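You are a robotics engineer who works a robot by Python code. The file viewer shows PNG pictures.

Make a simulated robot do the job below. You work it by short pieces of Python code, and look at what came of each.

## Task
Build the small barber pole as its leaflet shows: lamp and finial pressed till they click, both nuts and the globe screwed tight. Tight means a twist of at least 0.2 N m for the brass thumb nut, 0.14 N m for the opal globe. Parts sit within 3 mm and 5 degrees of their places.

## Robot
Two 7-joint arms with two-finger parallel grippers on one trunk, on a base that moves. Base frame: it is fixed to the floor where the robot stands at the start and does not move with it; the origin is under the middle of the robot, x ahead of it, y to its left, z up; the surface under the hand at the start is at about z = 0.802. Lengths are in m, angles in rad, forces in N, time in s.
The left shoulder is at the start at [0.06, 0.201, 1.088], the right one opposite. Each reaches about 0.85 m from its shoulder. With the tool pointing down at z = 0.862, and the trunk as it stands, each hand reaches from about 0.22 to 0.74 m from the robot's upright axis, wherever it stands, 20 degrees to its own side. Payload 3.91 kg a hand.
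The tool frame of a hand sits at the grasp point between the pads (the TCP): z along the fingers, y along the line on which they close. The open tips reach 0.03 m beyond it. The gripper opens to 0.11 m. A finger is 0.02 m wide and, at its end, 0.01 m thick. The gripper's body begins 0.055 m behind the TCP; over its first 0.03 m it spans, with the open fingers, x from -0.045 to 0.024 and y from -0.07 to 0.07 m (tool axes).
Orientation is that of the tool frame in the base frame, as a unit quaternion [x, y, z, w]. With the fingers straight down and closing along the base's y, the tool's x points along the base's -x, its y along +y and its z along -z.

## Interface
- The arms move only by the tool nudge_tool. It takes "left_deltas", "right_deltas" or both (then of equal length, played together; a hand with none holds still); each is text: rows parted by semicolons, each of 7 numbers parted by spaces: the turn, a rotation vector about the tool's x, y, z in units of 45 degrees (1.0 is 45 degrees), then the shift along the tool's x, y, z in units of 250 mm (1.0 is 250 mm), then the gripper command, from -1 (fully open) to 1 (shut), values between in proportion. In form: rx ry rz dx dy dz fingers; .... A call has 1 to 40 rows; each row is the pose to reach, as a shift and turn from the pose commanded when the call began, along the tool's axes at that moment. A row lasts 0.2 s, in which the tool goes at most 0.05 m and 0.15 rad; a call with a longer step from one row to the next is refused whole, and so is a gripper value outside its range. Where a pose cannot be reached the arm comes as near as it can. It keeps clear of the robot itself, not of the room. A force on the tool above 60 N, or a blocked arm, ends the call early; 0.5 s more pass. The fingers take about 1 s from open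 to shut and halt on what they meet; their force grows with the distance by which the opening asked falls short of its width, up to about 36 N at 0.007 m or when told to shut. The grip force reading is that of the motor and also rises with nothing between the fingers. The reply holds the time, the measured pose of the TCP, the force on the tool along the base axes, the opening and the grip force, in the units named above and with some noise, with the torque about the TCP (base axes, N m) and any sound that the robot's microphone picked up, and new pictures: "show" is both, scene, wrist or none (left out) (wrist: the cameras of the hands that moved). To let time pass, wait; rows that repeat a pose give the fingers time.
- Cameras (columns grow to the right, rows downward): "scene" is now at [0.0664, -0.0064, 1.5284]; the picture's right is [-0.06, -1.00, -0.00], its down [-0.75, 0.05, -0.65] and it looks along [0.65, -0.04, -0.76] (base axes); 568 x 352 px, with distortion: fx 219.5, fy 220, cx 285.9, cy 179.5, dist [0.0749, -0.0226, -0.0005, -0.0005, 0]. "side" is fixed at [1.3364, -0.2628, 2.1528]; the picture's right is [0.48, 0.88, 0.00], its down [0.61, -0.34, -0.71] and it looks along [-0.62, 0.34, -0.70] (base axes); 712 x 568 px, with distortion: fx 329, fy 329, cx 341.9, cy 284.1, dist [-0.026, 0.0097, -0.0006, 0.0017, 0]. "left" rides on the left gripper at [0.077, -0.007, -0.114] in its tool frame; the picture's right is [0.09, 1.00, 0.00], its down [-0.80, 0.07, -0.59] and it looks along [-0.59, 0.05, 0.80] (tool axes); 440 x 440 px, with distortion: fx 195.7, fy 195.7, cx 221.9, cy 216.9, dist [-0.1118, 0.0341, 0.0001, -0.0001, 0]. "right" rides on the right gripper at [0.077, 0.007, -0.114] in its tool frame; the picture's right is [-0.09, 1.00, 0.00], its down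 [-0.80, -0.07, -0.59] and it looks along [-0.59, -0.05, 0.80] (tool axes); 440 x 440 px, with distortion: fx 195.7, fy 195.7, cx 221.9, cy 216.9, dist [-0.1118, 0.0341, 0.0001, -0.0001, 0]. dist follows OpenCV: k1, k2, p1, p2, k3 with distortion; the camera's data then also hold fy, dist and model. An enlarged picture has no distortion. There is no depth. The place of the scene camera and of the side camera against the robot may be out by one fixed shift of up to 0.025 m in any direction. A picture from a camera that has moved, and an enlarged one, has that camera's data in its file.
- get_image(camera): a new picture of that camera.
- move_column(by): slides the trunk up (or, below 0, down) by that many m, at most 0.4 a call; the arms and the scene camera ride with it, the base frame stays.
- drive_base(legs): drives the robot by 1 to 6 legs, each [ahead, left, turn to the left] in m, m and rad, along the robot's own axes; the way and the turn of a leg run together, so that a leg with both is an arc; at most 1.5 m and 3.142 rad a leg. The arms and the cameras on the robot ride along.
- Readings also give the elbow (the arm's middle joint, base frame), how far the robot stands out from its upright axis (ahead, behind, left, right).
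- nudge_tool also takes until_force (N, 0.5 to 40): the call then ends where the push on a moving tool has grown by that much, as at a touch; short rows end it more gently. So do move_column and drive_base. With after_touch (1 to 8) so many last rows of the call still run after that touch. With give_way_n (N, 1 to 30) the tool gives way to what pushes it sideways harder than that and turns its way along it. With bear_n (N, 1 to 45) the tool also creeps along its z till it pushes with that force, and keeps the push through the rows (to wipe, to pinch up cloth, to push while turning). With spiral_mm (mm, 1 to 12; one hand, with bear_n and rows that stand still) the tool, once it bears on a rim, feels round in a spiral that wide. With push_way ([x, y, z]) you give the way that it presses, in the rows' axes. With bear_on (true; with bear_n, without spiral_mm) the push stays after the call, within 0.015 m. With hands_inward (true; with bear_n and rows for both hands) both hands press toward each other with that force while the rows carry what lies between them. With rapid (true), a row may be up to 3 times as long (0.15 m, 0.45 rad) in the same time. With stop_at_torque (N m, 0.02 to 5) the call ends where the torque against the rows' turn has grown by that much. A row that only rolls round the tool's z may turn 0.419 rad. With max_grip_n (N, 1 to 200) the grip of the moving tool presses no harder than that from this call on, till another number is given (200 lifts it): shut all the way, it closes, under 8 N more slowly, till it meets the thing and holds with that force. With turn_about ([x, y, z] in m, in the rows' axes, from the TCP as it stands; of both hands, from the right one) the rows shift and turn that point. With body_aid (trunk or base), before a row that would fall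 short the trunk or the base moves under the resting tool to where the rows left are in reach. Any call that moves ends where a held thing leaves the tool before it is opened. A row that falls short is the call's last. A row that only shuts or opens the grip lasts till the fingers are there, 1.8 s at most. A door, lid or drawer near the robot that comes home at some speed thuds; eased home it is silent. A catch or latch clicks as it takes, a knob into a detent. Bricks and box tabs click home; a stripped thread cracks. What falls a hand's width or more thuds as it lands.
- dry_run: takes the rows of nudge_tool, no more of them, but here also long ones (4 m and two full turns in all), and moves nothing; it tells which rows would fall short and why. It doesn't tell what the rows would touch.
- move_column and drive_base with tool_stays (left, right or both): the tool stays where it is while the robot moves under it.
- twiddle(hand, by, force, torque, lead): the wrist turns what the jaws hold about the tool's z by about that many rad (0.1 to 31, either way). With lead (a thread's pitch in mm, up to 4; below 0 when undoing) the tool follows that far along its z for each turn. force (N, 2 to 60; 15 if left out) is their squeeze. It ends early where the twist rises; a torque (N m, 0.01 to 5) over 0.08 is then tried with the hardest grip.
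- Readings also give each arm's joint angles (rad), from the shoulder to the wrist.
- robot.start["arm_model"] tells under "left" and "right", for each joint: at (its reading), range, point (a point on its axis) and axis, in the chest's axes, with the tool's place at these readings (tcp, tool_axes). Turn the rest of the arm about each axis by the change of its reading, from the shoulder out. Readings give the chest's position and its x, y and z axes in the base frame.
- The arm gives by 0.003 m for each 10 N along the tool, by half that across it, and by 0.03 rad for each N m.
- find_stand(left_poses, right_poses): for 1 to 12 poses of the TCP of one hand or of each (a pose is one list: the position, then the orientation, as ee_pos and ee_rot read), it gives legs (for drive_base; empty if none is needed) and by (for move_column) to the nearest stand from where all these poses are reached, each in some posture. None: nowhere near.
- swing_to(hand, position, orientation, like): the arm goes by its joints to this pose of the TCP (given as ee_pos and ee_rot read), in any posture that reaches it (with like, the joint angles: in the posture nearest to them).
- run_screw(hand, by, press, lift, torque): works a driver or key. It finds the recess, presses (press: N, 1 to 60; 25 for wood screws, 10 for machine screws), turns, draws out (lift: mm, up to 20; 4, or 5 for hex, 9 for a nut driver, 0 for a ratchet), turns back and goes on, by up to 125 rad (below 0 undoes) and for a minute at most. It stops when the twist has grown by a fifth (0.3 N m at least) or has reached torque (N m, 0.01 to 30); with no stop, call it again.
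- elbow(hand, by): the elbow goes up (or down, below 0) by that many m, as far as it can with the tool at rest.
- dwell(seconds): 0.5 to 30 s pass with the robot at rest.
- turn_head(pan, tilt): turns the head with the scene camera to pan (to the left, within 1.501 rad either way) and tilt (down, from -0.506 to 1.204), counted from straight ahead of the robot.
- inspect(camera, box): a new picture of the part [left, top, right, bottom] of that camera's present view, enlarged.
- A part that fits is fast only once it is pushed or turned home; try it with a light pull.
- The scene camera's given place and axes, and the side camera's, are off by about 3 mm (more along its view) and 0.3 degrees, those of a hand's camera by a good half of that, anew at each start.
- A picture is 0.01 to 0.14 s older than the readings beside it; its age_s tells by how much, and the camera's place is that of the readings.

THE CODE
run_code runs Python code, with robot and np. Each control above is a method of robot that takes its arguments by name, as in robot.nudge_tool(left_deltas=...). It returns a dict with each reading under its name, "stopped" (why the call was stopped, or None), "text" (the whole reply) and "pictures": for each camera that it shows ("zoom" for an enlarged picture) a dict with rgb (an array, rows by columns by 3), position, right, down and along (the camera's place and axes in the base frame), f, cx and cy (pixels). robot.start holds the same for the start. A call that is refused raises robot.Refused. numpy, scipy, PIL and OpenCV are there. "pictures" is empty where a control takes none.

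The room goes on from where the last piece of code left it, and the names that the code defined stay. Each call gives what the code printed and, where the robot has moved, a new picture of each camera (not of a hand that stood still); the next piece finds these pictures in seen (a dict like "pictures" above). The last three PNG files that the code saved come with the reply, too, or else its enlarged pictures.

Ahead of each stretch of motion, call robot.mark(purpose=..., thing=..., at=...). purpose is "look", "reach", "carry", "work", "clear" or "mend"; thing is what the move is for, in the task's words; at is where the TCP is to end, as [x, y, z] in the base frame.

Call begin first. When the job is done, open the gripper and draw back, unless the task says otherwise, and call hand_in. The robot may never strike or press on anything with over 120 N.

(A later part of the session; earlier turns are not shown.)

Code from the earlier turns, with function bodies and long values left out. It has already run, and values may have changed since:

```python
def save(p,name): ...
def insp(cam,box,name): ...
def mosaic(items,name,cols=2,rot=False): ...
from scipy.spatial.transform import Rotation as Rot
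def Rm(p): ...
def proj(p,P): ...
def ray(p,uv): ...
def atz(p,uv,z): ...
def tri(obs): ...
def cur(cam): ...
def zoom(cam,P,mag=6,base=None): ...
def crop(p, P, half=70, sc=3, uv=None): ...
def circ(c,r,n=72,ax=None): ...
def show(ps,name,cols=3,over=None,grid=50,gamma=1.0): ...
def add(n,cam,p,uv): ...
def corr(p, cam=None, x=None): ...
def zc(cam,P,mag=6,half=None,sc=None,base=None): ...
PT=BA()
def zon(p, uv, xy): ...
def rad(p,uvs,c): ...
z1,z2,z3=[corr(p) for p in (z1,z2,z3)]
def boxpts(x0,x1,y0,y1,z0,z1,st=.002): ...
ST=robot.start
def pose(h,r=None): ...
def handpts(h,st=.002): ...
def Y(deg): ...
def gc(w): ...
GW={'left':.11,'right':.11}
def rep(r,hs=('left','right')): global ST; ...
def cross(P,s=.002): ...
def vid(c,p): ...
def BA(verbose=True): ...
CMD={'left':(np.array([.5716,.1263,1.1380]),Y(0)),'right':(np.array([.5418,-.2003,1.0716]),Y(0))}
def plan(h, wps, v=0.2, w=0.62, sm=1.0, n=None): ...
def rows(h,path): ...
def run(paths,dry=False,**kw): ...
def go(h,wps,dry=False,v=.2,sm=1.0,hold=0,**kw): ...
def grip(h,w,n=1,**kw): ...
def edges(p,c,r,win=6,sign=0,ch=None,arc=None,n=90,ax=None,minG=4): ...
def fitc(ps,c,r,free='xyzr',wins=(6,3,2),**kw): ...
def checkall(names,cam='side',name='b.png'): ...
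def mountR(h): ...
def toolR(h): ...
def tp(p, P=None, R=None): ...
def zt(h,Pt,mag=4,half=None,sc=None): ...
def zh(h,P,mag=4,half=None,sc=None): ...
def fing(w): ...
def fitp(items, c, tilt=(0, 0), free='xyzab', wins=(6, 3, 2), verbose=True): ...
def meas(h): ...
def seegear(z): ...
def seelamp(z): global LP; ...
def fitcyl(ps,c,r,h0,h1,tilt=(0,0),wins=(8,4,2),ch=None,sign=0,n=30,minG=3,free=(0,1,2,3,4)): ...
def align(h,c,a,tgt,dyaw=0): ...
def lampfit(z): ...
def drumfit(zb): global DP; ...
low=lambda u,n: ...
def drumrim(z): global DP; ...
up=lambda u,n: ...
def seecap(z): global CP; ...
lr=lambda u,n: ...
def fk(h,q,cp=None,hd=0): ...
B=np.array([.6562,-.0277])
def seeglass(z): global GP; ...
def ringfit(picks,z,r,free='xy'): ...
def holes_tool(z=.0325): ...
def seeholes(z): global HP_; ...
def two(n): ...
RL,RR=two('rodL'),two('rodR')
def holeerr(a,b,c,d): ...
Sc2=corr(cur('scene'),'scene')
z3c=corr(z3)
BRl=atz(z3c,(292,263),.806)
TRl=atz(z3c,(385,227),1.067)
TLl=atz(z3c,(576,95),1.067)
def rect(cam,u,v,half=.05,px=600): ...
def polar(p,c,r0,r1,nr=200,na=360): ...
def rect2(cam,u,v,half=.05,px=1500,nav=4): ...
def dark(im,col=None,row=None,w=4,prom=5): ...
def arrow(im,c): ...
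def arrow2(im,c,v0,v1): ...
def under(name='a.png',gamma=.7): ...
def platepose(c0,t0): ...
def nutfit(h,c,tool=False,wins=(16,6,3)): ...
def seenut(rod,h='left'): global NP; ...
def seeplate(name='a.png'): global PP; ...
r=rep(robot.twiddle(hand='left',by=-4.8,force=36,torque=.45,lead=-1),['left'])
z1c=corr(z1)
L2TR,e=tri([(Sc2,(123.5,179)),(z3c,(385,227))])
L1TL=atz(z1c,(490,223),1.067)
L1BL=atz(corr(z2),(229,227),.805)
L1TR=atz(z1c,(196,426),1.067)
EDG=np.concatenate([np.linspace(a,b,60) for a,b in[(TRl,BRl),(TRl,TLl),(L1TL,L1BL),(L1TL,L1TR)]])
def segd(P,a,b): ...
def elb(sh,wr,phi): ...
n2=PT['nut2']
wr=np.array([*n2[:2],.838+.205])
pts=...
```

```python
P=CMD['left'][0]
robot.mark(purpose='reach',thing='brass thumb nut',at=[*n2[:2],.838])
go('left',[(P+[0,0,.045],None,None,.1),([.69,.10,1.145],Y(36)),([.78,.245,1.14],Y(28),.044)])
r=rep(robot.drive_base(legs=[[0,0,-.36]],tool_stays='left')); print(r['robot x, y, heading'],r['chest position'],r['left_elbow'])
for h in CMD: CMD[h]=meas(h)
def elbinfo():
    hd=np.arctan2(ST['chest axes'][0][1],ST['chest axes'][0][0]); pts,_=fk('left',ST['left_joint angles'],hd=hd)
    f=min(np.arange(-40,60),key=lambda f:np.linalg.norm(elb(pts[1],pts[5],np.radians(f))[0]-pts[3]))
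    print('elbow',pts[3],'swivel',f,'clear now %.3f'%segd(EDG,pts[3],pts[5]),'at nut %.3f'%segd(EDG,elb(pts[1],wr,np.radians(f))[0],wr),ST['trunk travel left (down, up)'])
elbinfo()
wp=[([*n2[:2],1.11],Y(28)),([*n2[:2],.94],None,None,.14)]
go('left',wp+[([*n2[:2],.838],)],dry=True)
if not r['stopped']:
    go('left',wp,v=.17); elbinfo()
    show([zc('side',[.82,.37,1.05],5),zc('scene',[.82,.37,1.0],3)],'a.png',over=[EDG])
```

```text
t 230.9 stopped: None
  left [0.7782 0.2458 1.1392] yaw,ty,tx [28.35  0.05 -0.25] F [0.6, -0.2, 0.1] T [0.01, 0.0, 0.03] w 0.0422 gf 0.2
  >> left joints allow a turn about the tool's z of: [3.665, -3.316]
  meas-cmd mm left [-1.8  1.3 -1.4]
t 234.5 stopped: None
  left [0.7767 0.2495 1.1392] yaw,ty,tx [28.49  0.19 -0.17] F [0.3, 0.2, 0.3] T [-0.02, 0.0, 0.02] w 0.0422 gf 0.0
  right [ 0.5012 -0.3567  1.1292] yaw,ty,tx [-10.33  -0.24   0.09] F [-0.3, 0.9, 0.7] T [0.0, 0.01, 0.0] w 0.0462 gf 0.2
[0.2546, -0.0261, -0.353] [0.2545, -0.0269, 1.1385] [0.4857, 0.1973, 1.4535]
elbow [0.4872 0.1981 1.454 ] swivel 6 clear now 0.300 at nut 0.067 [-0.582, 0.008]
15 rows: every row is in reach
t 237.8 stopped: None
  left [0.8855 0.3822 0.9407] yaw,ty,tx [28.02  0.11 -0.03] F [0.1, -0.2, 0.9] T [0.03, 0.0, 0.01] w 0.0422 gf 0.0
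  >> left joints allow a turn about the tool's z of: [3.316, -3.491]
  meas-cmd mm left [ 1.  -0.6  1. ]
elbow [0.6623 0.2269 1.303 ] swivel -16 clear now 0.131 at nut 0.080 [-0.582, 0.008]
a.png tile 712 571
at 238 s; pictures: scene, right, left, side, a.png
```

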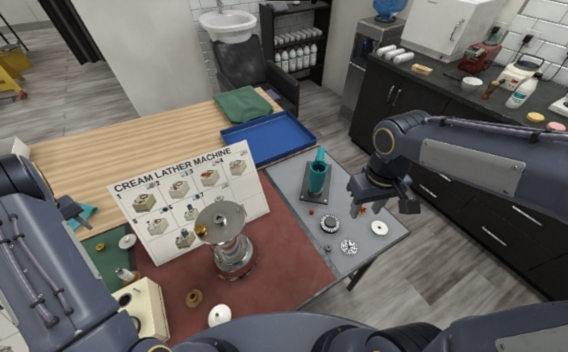

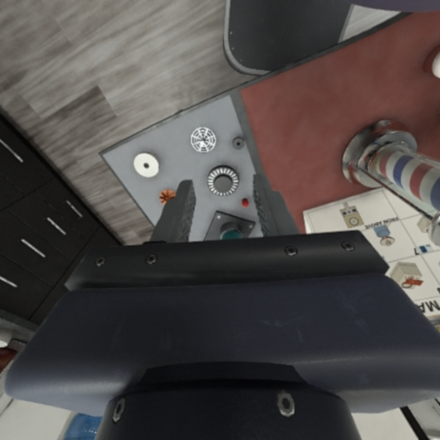

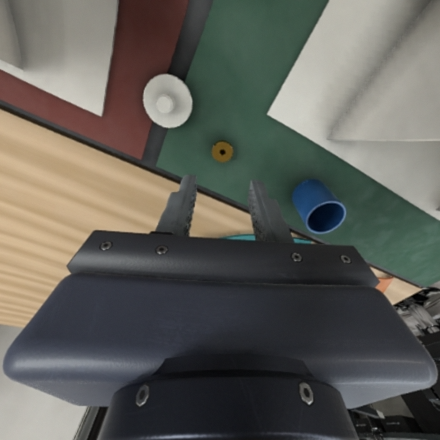

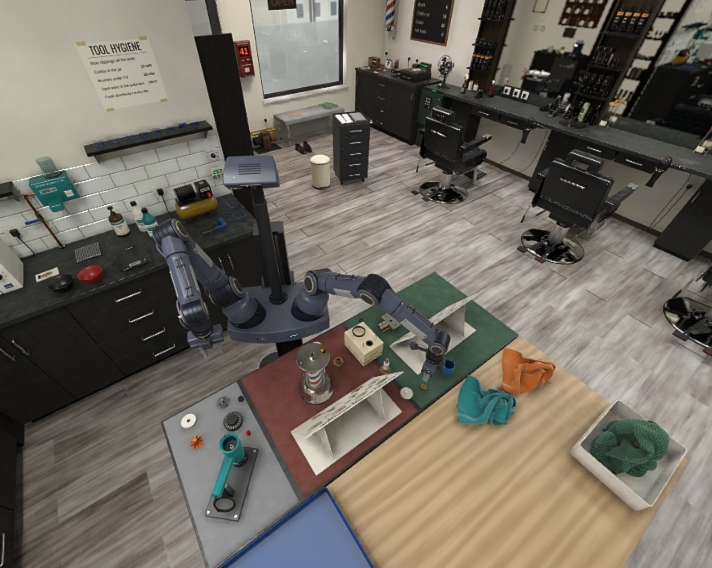

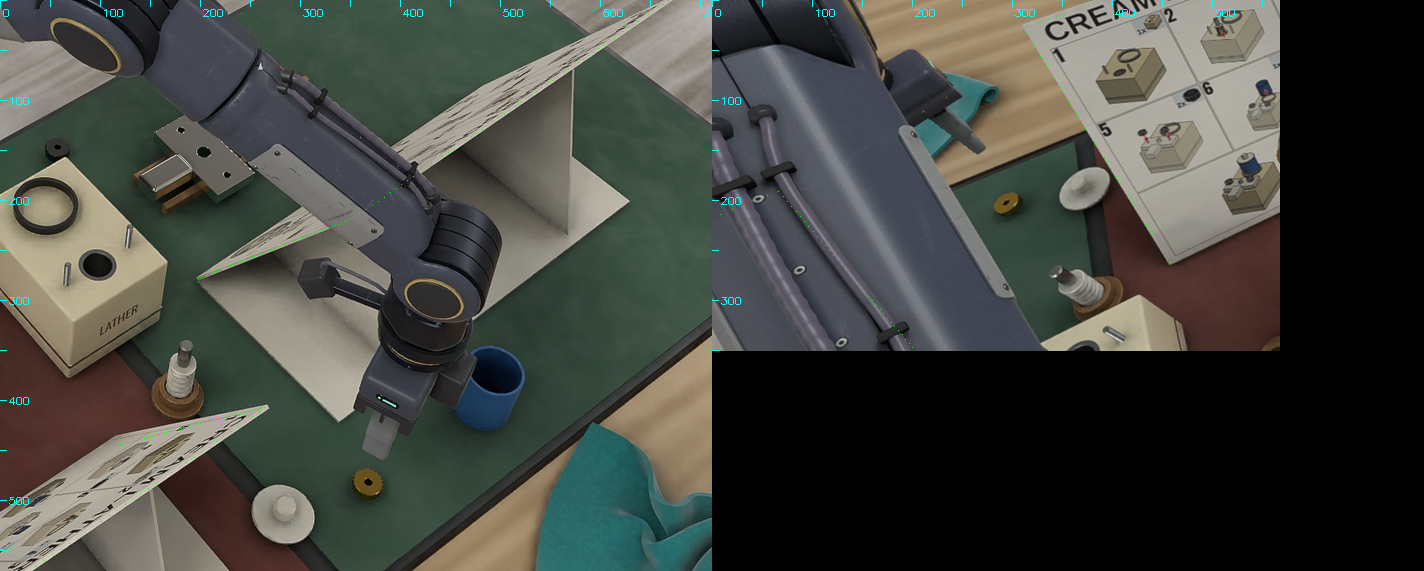

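```python
p=zh('left',n2,6); im=p['rgb'].astype(int); m=(im[:,:,0]-im[:,:,2]>50); ys,xs=np.nonzero(m); c0=atz(p,(xs.mean(),ys.mean()),n2[2]-.003); c0[2]=n2[2]; print(c0)
v,p=nutfit('left',c0,wins=(8,4,2)); assert np.linalg.norm(v[:2]-n2[:2])<.005
go('left',[([*v[:2],.90],),([*v[:2],.838],None,.04,.06)],v=.08); elbinfo()
vn,p=nutfit('left',[0,0,.018],True)
if np.hypot(*vn[:2])<.0025 and abs(vn[3]-.0039)<.0003:
    grip('left',0,max_grip_n=30)
    vn,p=nutfit('left',[0,0,.018],True)
show([p,zc('side',[.82,.37,1.0],5)],'a.png',over={0:[circ(vn[:3],vn[3])],1:[EDG]})
```

```text
[0.8839 0.3825 0.8201]
  fit [0.8834 0.3821 0.8201 0.0034] med res mm 0.06 [90]
t 240.7 stopped: None
  left [0.8834 0.3805 0.8397] yaw,ty,tx [28.02  0.11 -0.03] F [0.3, -0.2, -0.3] T [-0.03, -0.01, -0.02] w 0.0391 gf 0.1
  >> left joints allow a turn about the tool's z of: [3.316, -3.491]
  meas-cmd mm left [-0.  -0.7  2. ]
elbow [0.6863 0.2382 1.2423] swivel -16 clear now 0.082 at nut 0.080 [-0.582, 0.008]
  fit [0.0008 0.0005 0.018  0.0034] med res mm 0.07 [90]
a.png tile 712 571
at 241 s; pictures: scene, left, side, a.png
```

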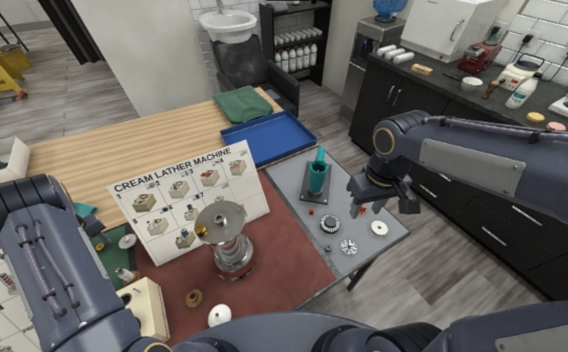

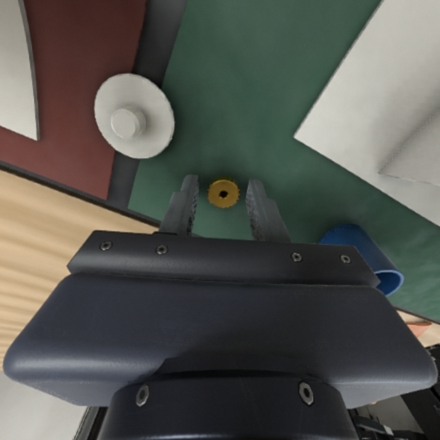

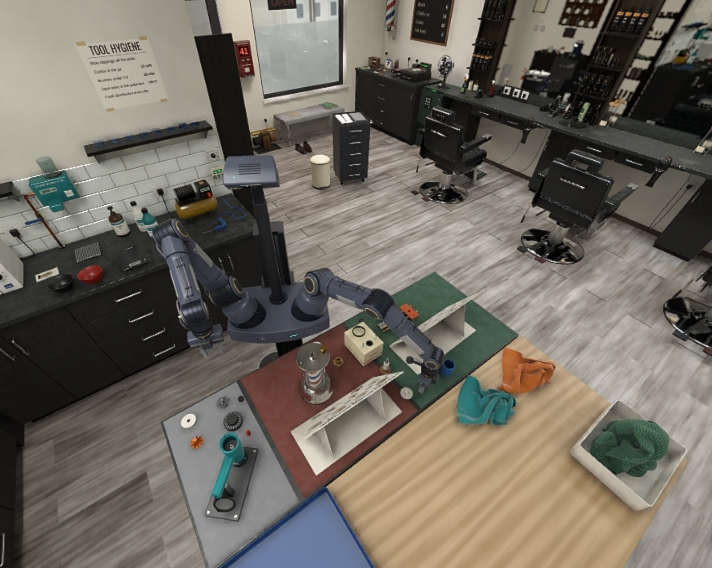

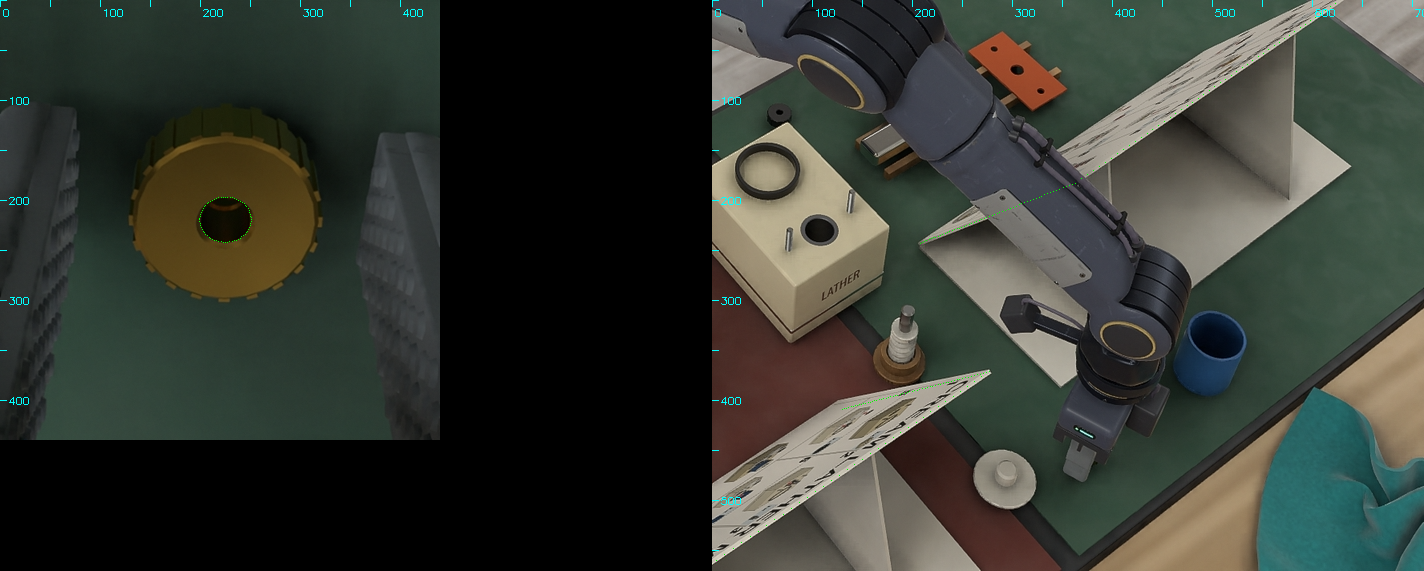

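```python
L=[('rodR','scene'),('rodR','side'),('rodL','scene'),('rodL','side'),('bnut','scene'),('wdisc','scene'),('globetop','scene'),('fin','scene')]
T=[zc(c,PT[n],6,30,5) for n,c in L]
show(T,'b.png',4,over={k:[cross(PT[n])] for k,(n,c) in enumerate(L)},gamma=.8)
P,R=CMD['left']
run({'left':[(P-[0,0,.0012],R,.04),(P-[0,0,.0012],R,0)]},max_grip_n=30)
vn,p=nutfit('left',[0,0,.018],True)
assert .02<ST['left_gripper_width']<.027
robot.mark(purpose='carry',thing='brass thumb nut',at=[*RR[:2],1.09])
wp=[([*P[:2],.90],None,None,.1),([*P[:2],1.06],None,None,.16),([.85,.34,1.135],),([.70,.08,1.145],Y(10)),([*RR[:2],1.135],Y(-15),None,.16),([*RR[:2],1.105],None,None,.045)]
go('left',wp,dry=True); go('left',wp,hold=1)
seenut(RR)
```

```text
b.png tile 300 300
t 241.9 stopped: None
  left [0.8831 0.381  0.838 ] yaw,ty,tx [28.02  0.14  0.08] F [0.8, -0.9, 0.5] T [-0.01, -0.02, 0.01] w 0.024 gf 27.8
  >> left joints allow a turn about the tool's z of: [3.316, -3.491]
  meas-cmd mm left [-0.3 -0.5  1.6]
  fit [-0.0007  0.0001  0.018   0.0034] med res mm 0.06 [90]
29 rows: every row is in reach
t 248.8 stopped: None
  left [ 0.663  -0.0803  1.1041] yaw,ty,tx [-15.06   0.07   0.36] F [0.3, 0.2, -1.0] T [-0.01, 0.03, 0.0] w 0.024 gf 27.6
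  >> left joints allow a turn about the tool's z of: [3.84, -3.665]
  meas-cmd mm left [-0.6 -0.2 -0.4]
a.png tile 440 440
at 249 s; pictures: scene, left, side, b.png, a.png
```

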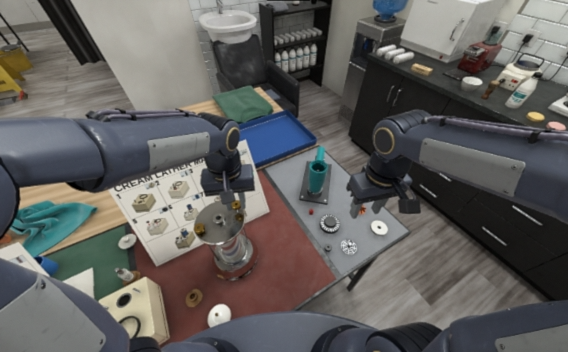

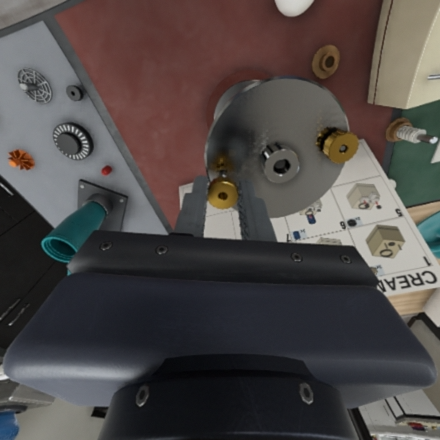

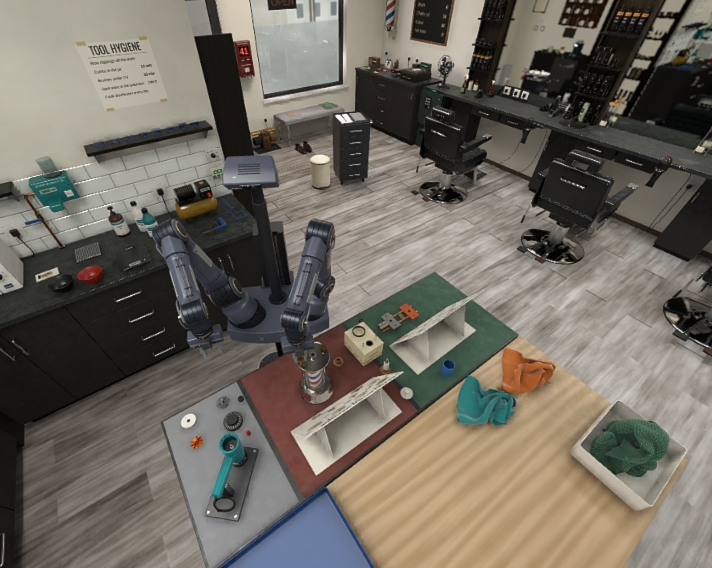

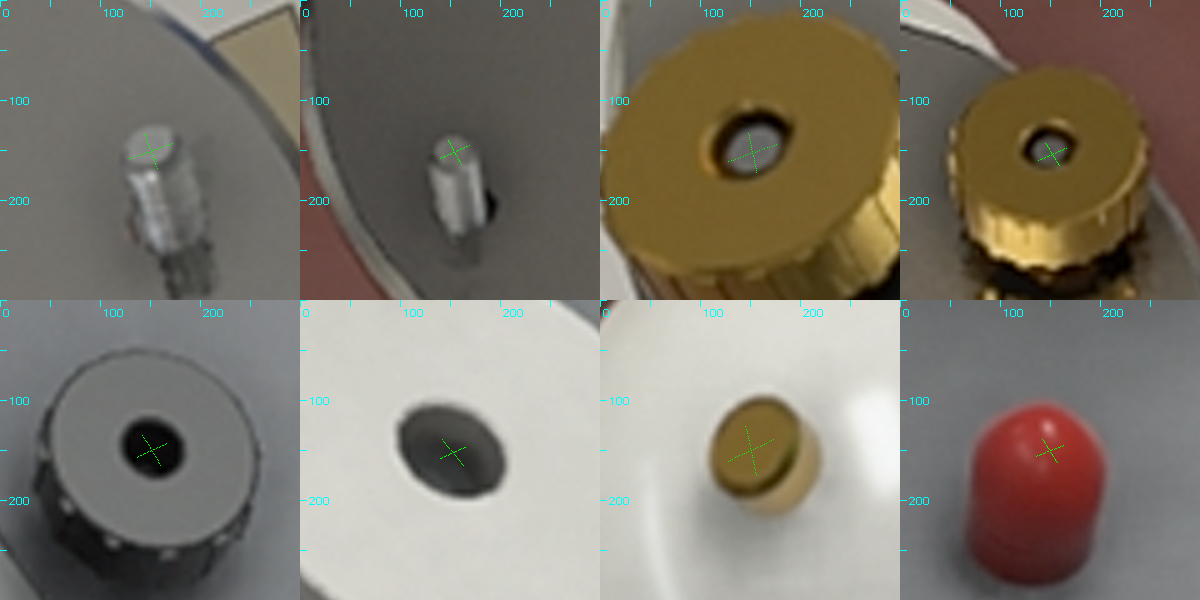

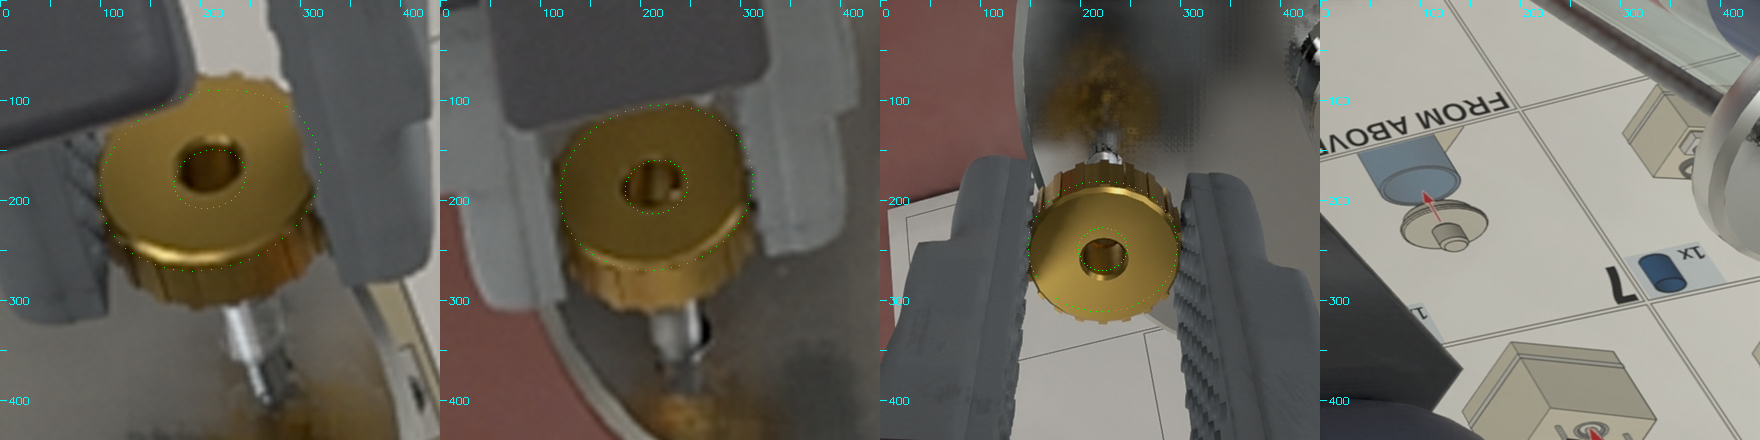

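```python
RR2,e=tri([(T[0],(152,146)),(T[1],(152,151))]); print(RR2,e)
c,e=tri([(NP[0],(210,166)),(NP[1],(214,180))]); print(c,e,(c-RR2)*1000)
assert np.linalg.norm((c-RR2)[:2])<.003
P=CMD['left'][0]+[*(.8*(RR2-c)[:2]),-.002]
go('left',[(P,None,None,.006),(P-[0,0,.017],)],v=.008,until_force=3)
seenut(RR)
```

```text
[ 0.664  -0.0794  1.0662] [0.0, 0.0]
[ 0.6639 -0.0793  1.0878] [0.1, 0.1] [-0.086   0.0821 21.6365]
t 250.9 stopped: stopped in row 8 (left hand): the force on the tool changed by as much as was asked; the commanded pose now lies on the row's line, as far along as the tool got
  left [ 0.6645 -0.0805  1.0977] yaw,ty,tx [-15.06   0.07   0.36] F [0.0, 0.9, -0.5] T [-0.02, -0.02, 0.0] w 0.024 gf 28.1
  >> left joints allow a turn about the tool's z of: [3.84, -3.665]
  >> stopped in row 8 (left hand): the force on the tool changed by as much as was asked; the commanded pose now lies on the row's line, as far along as the tool got
  resync left [ 0.6636 -0.0801  1.098 ]
a.png tile 440 440
at 251 s; pictures: scene, left, side, a.png
```

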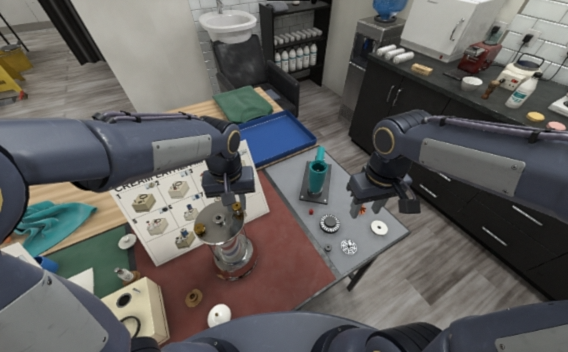

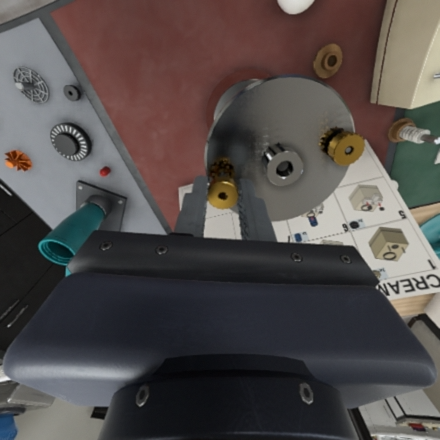

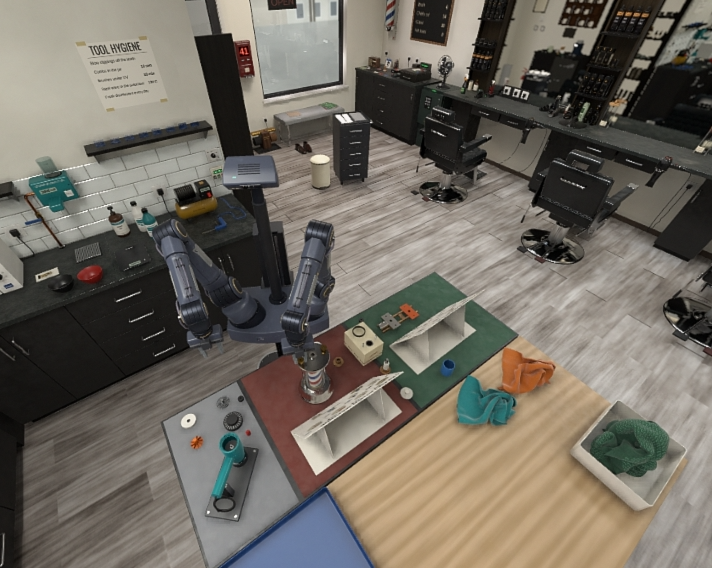

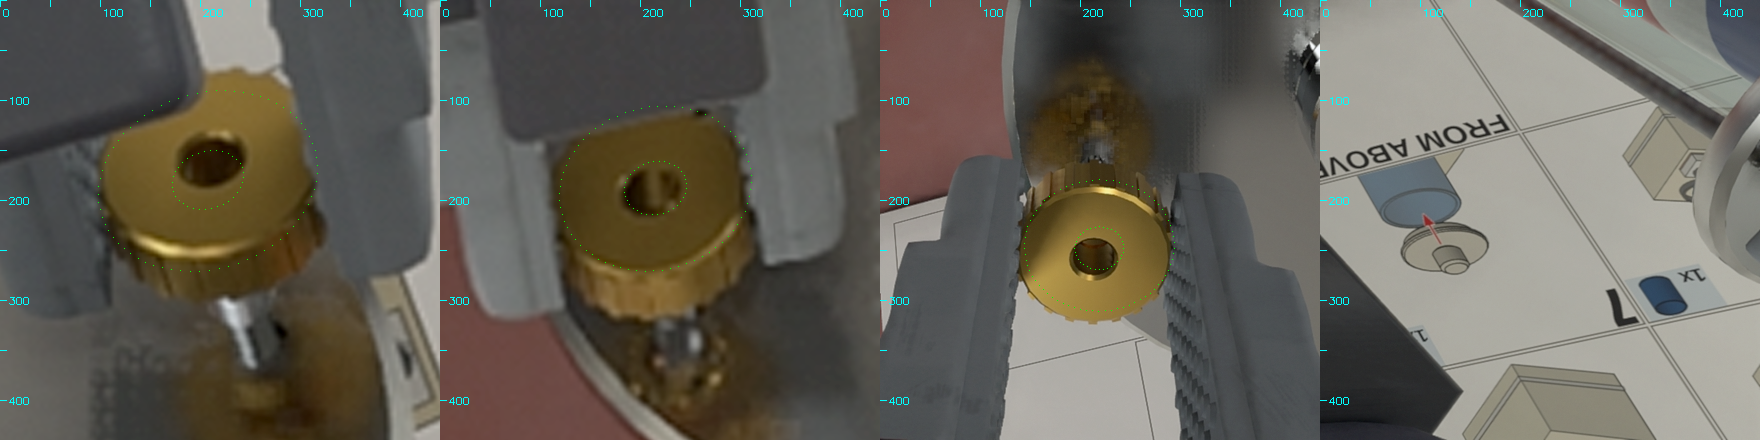

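```python
c,e=tri([(NP[0],(212,159)),(NP[1],(212,187))]); print(c,e,(c-RR2)*1000)
def nuttilt(p):
    return fitp([(p,.0039,0,dict(sign=1,ch=[1,1,-.5])),(p,.0112,0,dict(n=120,minG=2,arc=lambda u,n:n[1]<-.2)),(p,.012,.0008,dict(n=120,sign=-1,ch=[1,.5,-1.5],arc=lambda u,n:n[1]>.4))],[-.0007,0,.017],wins=(5,3,2))
p=zt('left',[0,0,.02],6); ct,at=nuttilt(p)
show([crop(p,ct,130,3)],'a.png',over=[circ(ct,.0039),circ(ct,.0112),circ(ct+[0,0,.0105],.0123)])
```

```text
[ 0.6647 -0.0799  1.0809] [0.2, 0.2] [ 0.6995 -0.5041 14.7401]
  pose [ 0.0018 -0.0001  0.0129] tilt deg [-0.33  1.41] dr 0.0000 res 0.10 [81, 48, 48]
a.png tile 780 780
at 251 s; pictures: a.png
```

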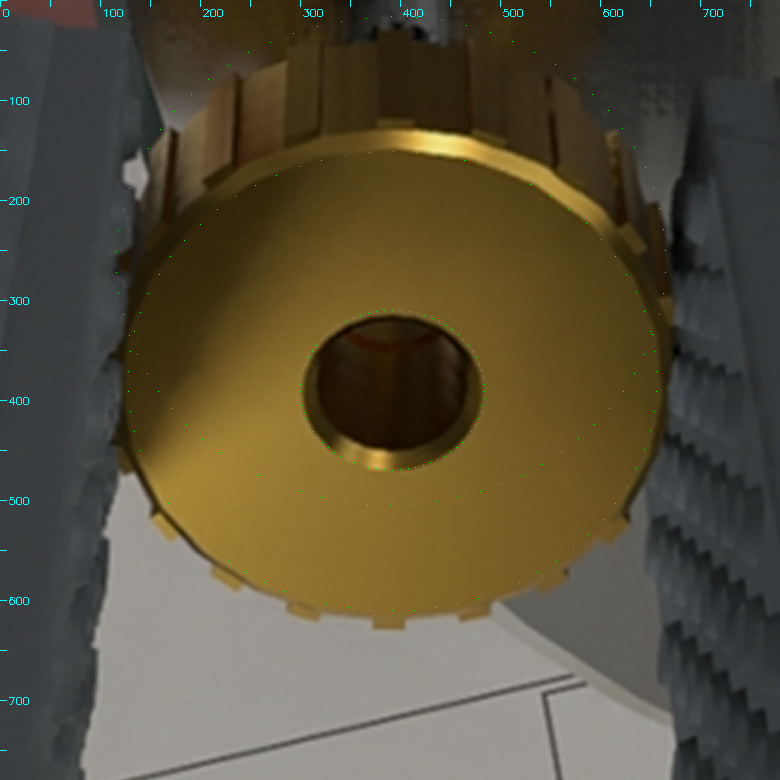

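```python
P=CMD['left'][0]+[-.0006,.0004,.0004]
go('left',[(P,None,None,.003),(P-[0,0,.013],)],v=.008,until_force=3)
seenut(RR)
```

```text
t 253.5 stopped: stopped in row 10 (left hand): the force on the tool changed by as much as was asked; the commanded pose now lies on the row's line, as far along as the tool got
  left [ 0.6632 -0.0802  1.09  ] yaw,ty,tx [-15.06   0.07   0.36] F [0.6, 0.6, -0.9] T [-0.03, -0.04, -0.01] w 0.024 gf 28.7
  >> left joints allow a turn about the tool's z of: [3.84, -3.665]
  >> stopped in row 10 (left hand): the force on the tool changed by as much as was asked; the commanded pose now lies on the row's line, as far along as the tool got
  resync left [ 0.663  -0.0792  1.0902]
a.png tile 440 440
at 253 s; pictures: scene, left, side, a.png
```

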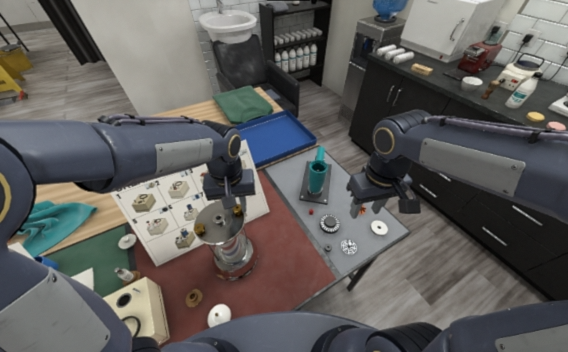

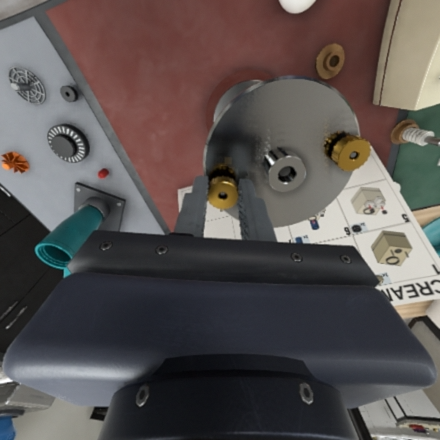

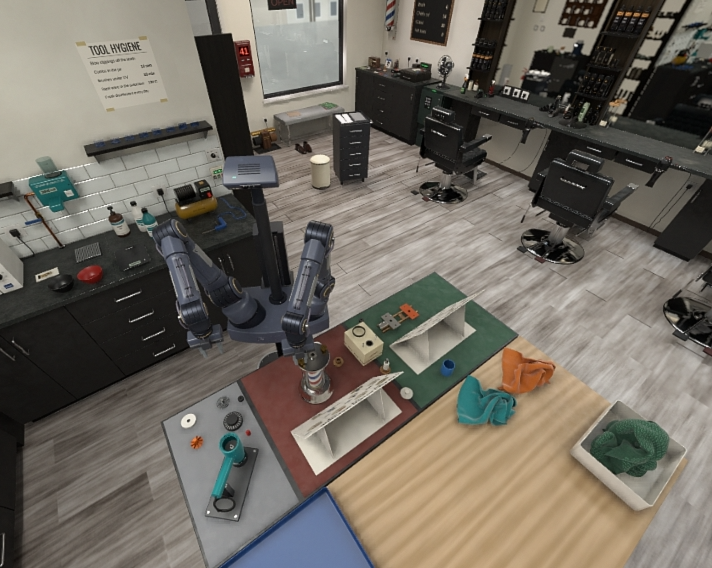

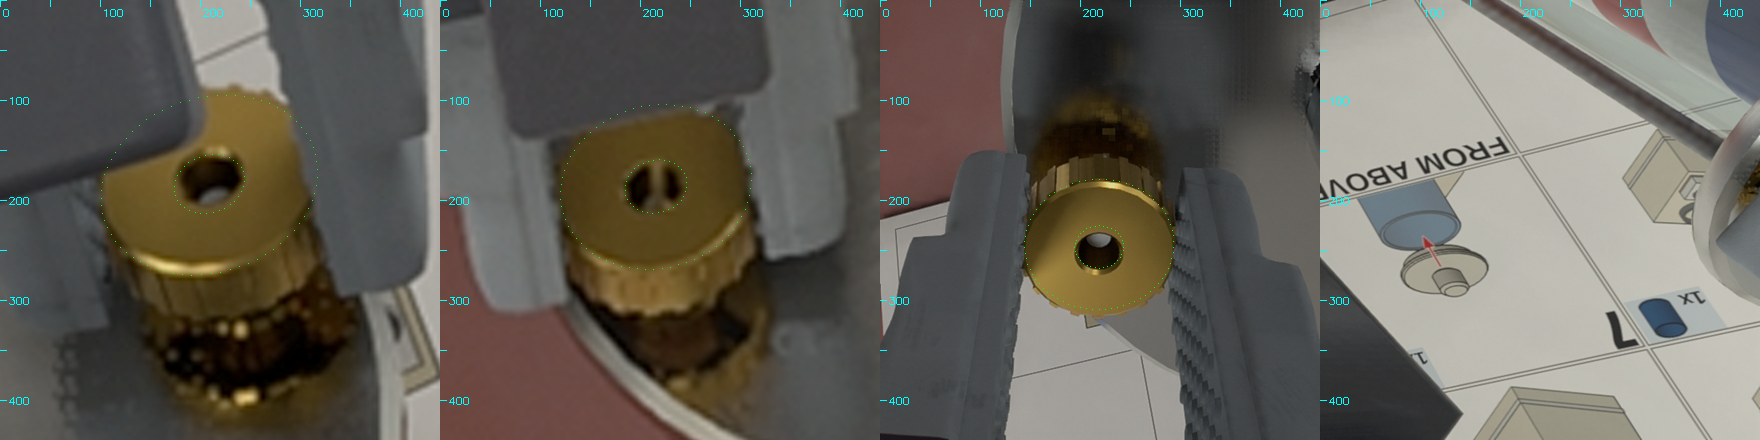

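```python
robot.mark(purpose='work',thing='brass thumb nut',at=[*RR[:2],1.087])
r=rep(robot.twiddle(hand='left',by=31,force=15,torque=.26,lead=1),['left'])
CMD['left']=meas('left'); GW['left']=r['left_gripper_width']
print(r['left_joint angles'])
seenut(RR); seeplate('b.png')
```

```text
t 324.9 stopped: the twist at the wrist rose to the torque asked for
  left [ 0.6641 -0.0803  1.0866] yaw,ty,tx [-87.25   0.17   0.48] F [0.3, 0.9, 0.2] T [0.0, 0.0, 0.04] w 0.0384 gf 0.0
  >> left_mean force: [0.1, 0.34, -0.45]
  >> right_mean force: [-0.09, -0.3, -0.3]
  >> fingers rolled: 25.779
  >> strokes: 12
[-0.33, 0.433, 0.124, 1.841, -0.424, 1.075, -0.482]
a.png tile 440 440
b.png tile 642 642
at 325 s; pictures: scene, left, side, a.png, b.png
```

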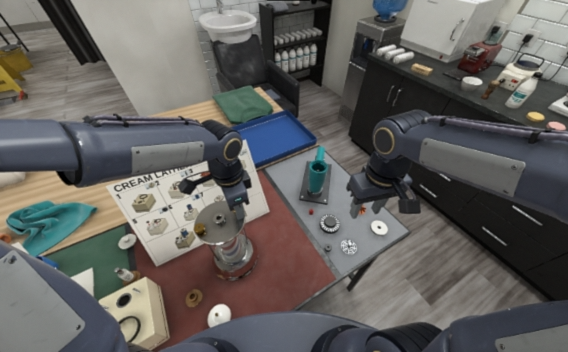

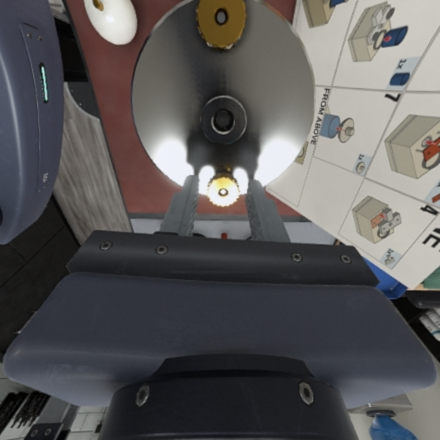

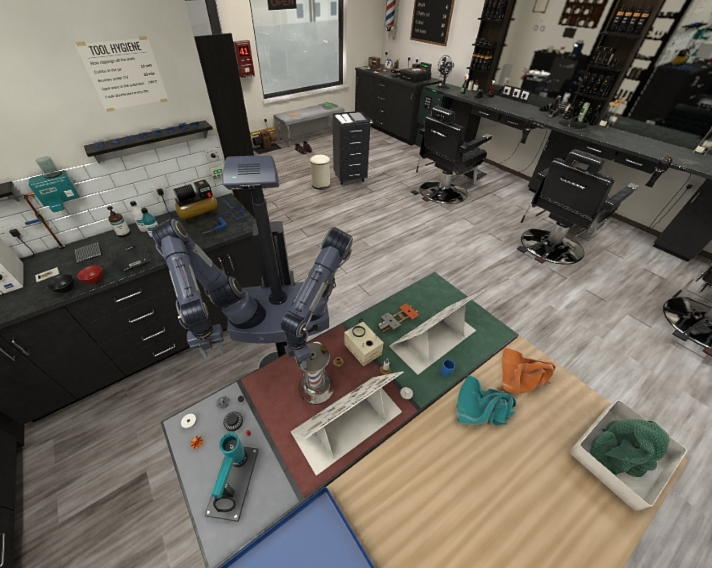

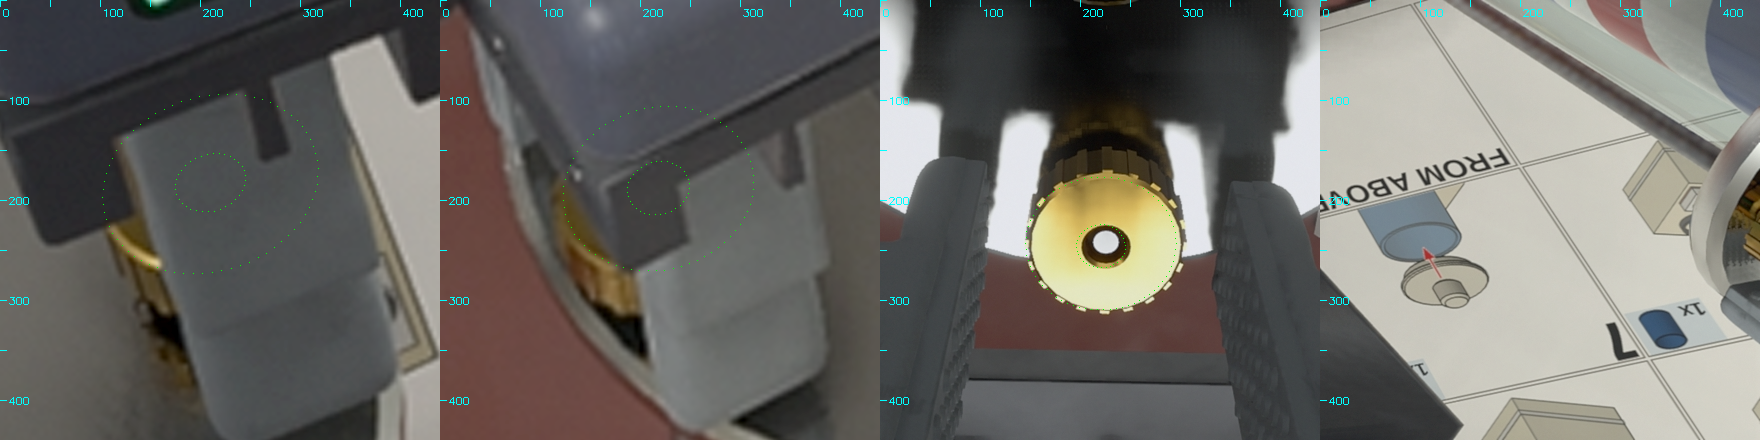

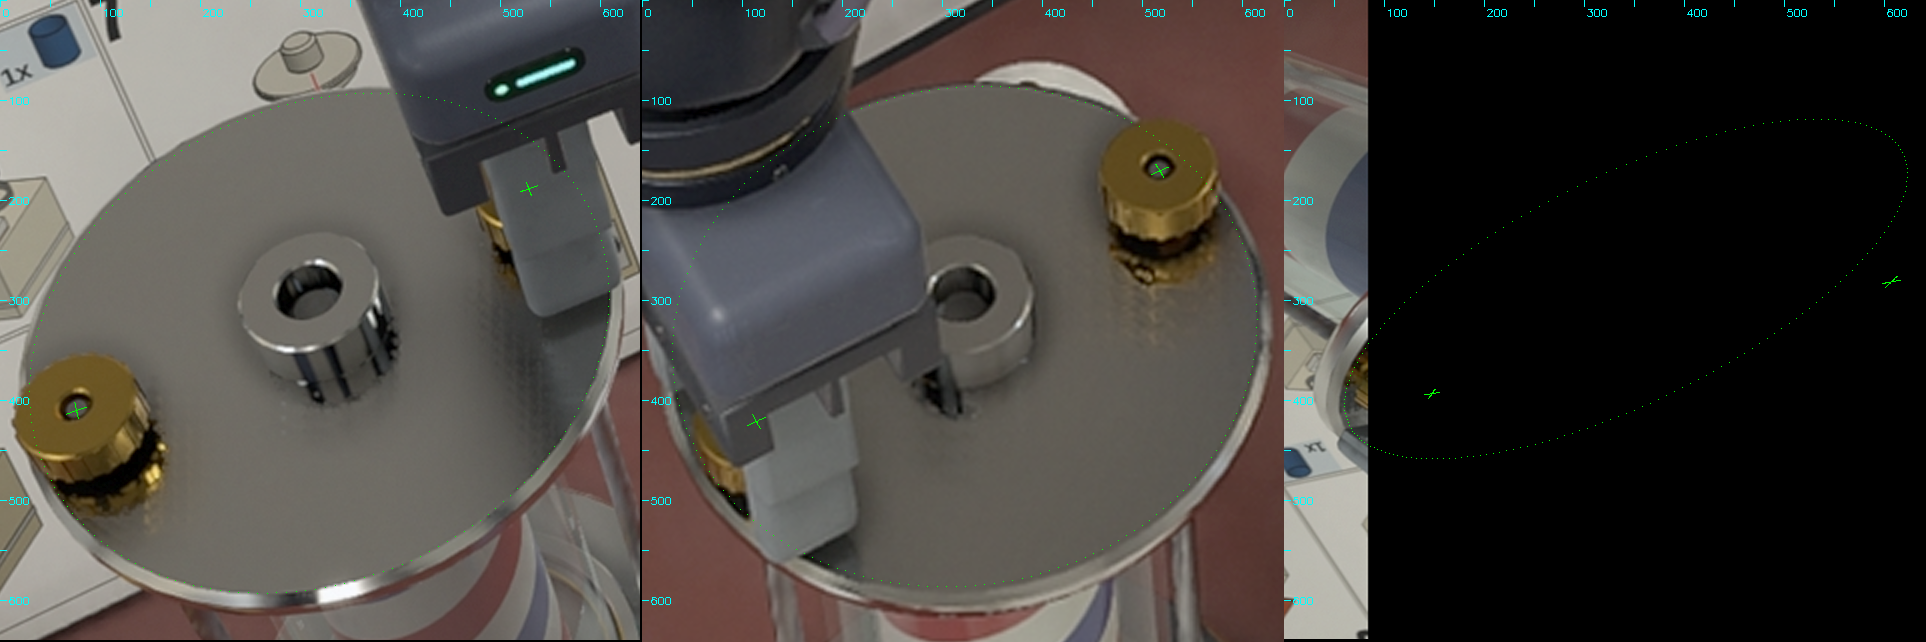

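```python
P=CMD['left'][0]; t=RL[:2]+[0,-.0008]
robot.mark(purpose='reach',thing='brass thumb nut',at=[*t,1.0865])
go('left',[(P+[0,0,.03],None,.04,.07),([*t,1.12],Y(-45),None,.12),([*t,1.0865],None,None,.045)],hold=1)
def nutc():
    p=zt('left',[0,0,.019],6)
    c,_=fitp([(p,.0123,0,dict(n=120,sign=-1,ch=[1,.5,-1.5],arc=lambda u,n:n[1]>-.1))],[0,0,.0195],free='xy',wins=(16,8,3))
    show([p],'a.png',over=[circ(c,.0123),cross([0,0,.019])]); return c
c=nutc()
```

```text
t 328.1 stopped: None
  left [0.6491 0.0227 1.0842] yaw,ty,tx [-45.54   0.    -0.  ] F [-0.2, 1.2, -0.2] T [-0.02, -0.01, 0.02] w 0.0384 gf 0.0
  >> left joints allow a turn about the tool's z of: [3.142, -3.142]
  meas-cmd mm left [ 1.1  0.5 -1. ]
  pose [0.001  0.0003 0.0195] tilt deg [0. 0.] dr 0.0000 res 0.12 [65]
a.png tile 440 440
at 328 s; pictures: scene, left, side, a.png
```

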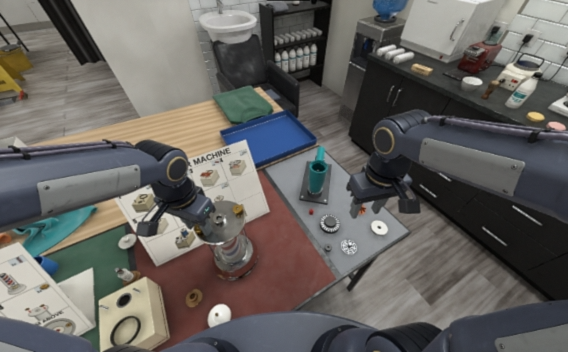

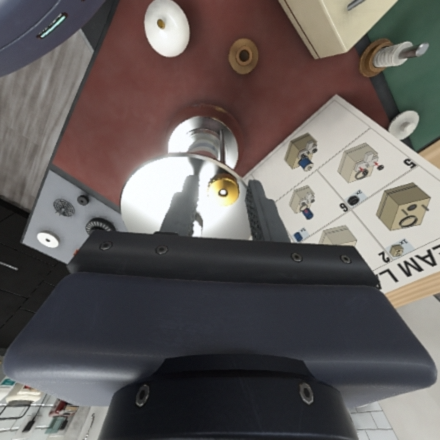

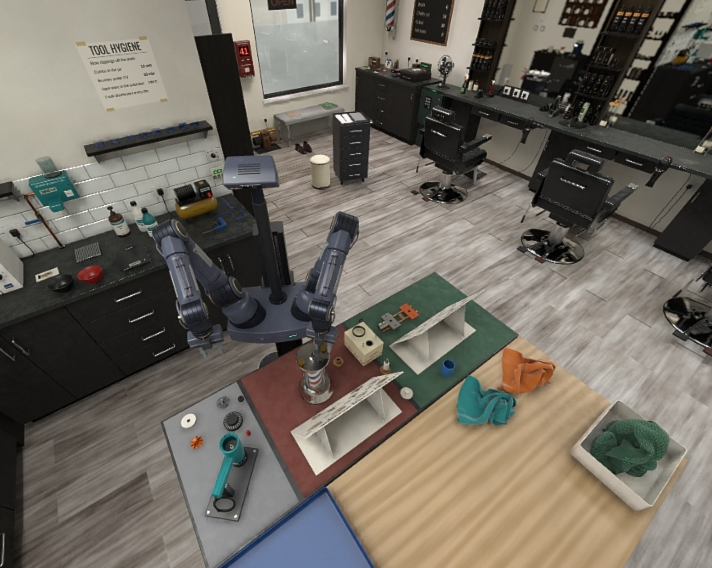

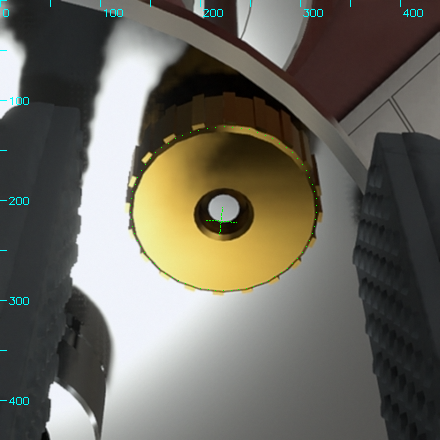

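```python
robot.mark(purpose='work',thing='brass thumb nut',at=[*RL[:2],1.0865])
P,R=CMD['left']; run({'left':[(P+R.apply([.0012,0,-.0012]),R,.034)]})
r=rep(robot.twiddle(hand='left',by=5,force=15,torque=.26,lead=1),['left'])
CMD['left']=meas('left'); GW['left']=r['left_gripper_width']
print(r['left_joint angles'])
seenut(RL); seeplate('b.png')
```

```text
t 328.8 stopped: None
  left [0.6482 0.0233 1.0866] yaw,ty,tx [-45.54   0.    -0.  ] F [-0.1, 0.4, 0.6] T [-0.01, -0.02, 0.01] w 0.0343 gf 0.1
  >> left joints allow a turn about the tool's z of: [3.142, -2.967]
  meas-cmd mm left [ 1.  -0.2 -0.3]
t 357.9 stopped: the twist at the wrist rose to the torque asked for
  left [0.6499 0.0217 1.088 ] yaw,ty,tx [-22.02   0.63   0.36] F [0.9, -0.1, -0.7] T [0.02, -0.02, 0.04] w 0.0363 gf 0.1
  >> left_mean force: [-0.42, -0.04, -0.53]
  >> right_mean force: [0.02, 0.15, 0.4]
  >> fingers rolled: 3.805
  >> strokes: 6
[-0.274, 0.182, -0.042, 2.061, -0.391, 1.03, 0.424]
a.png tile 440 440
b.png tile 642 642
at 358 s; pictures: scene, left, side, a.png, b.png
```

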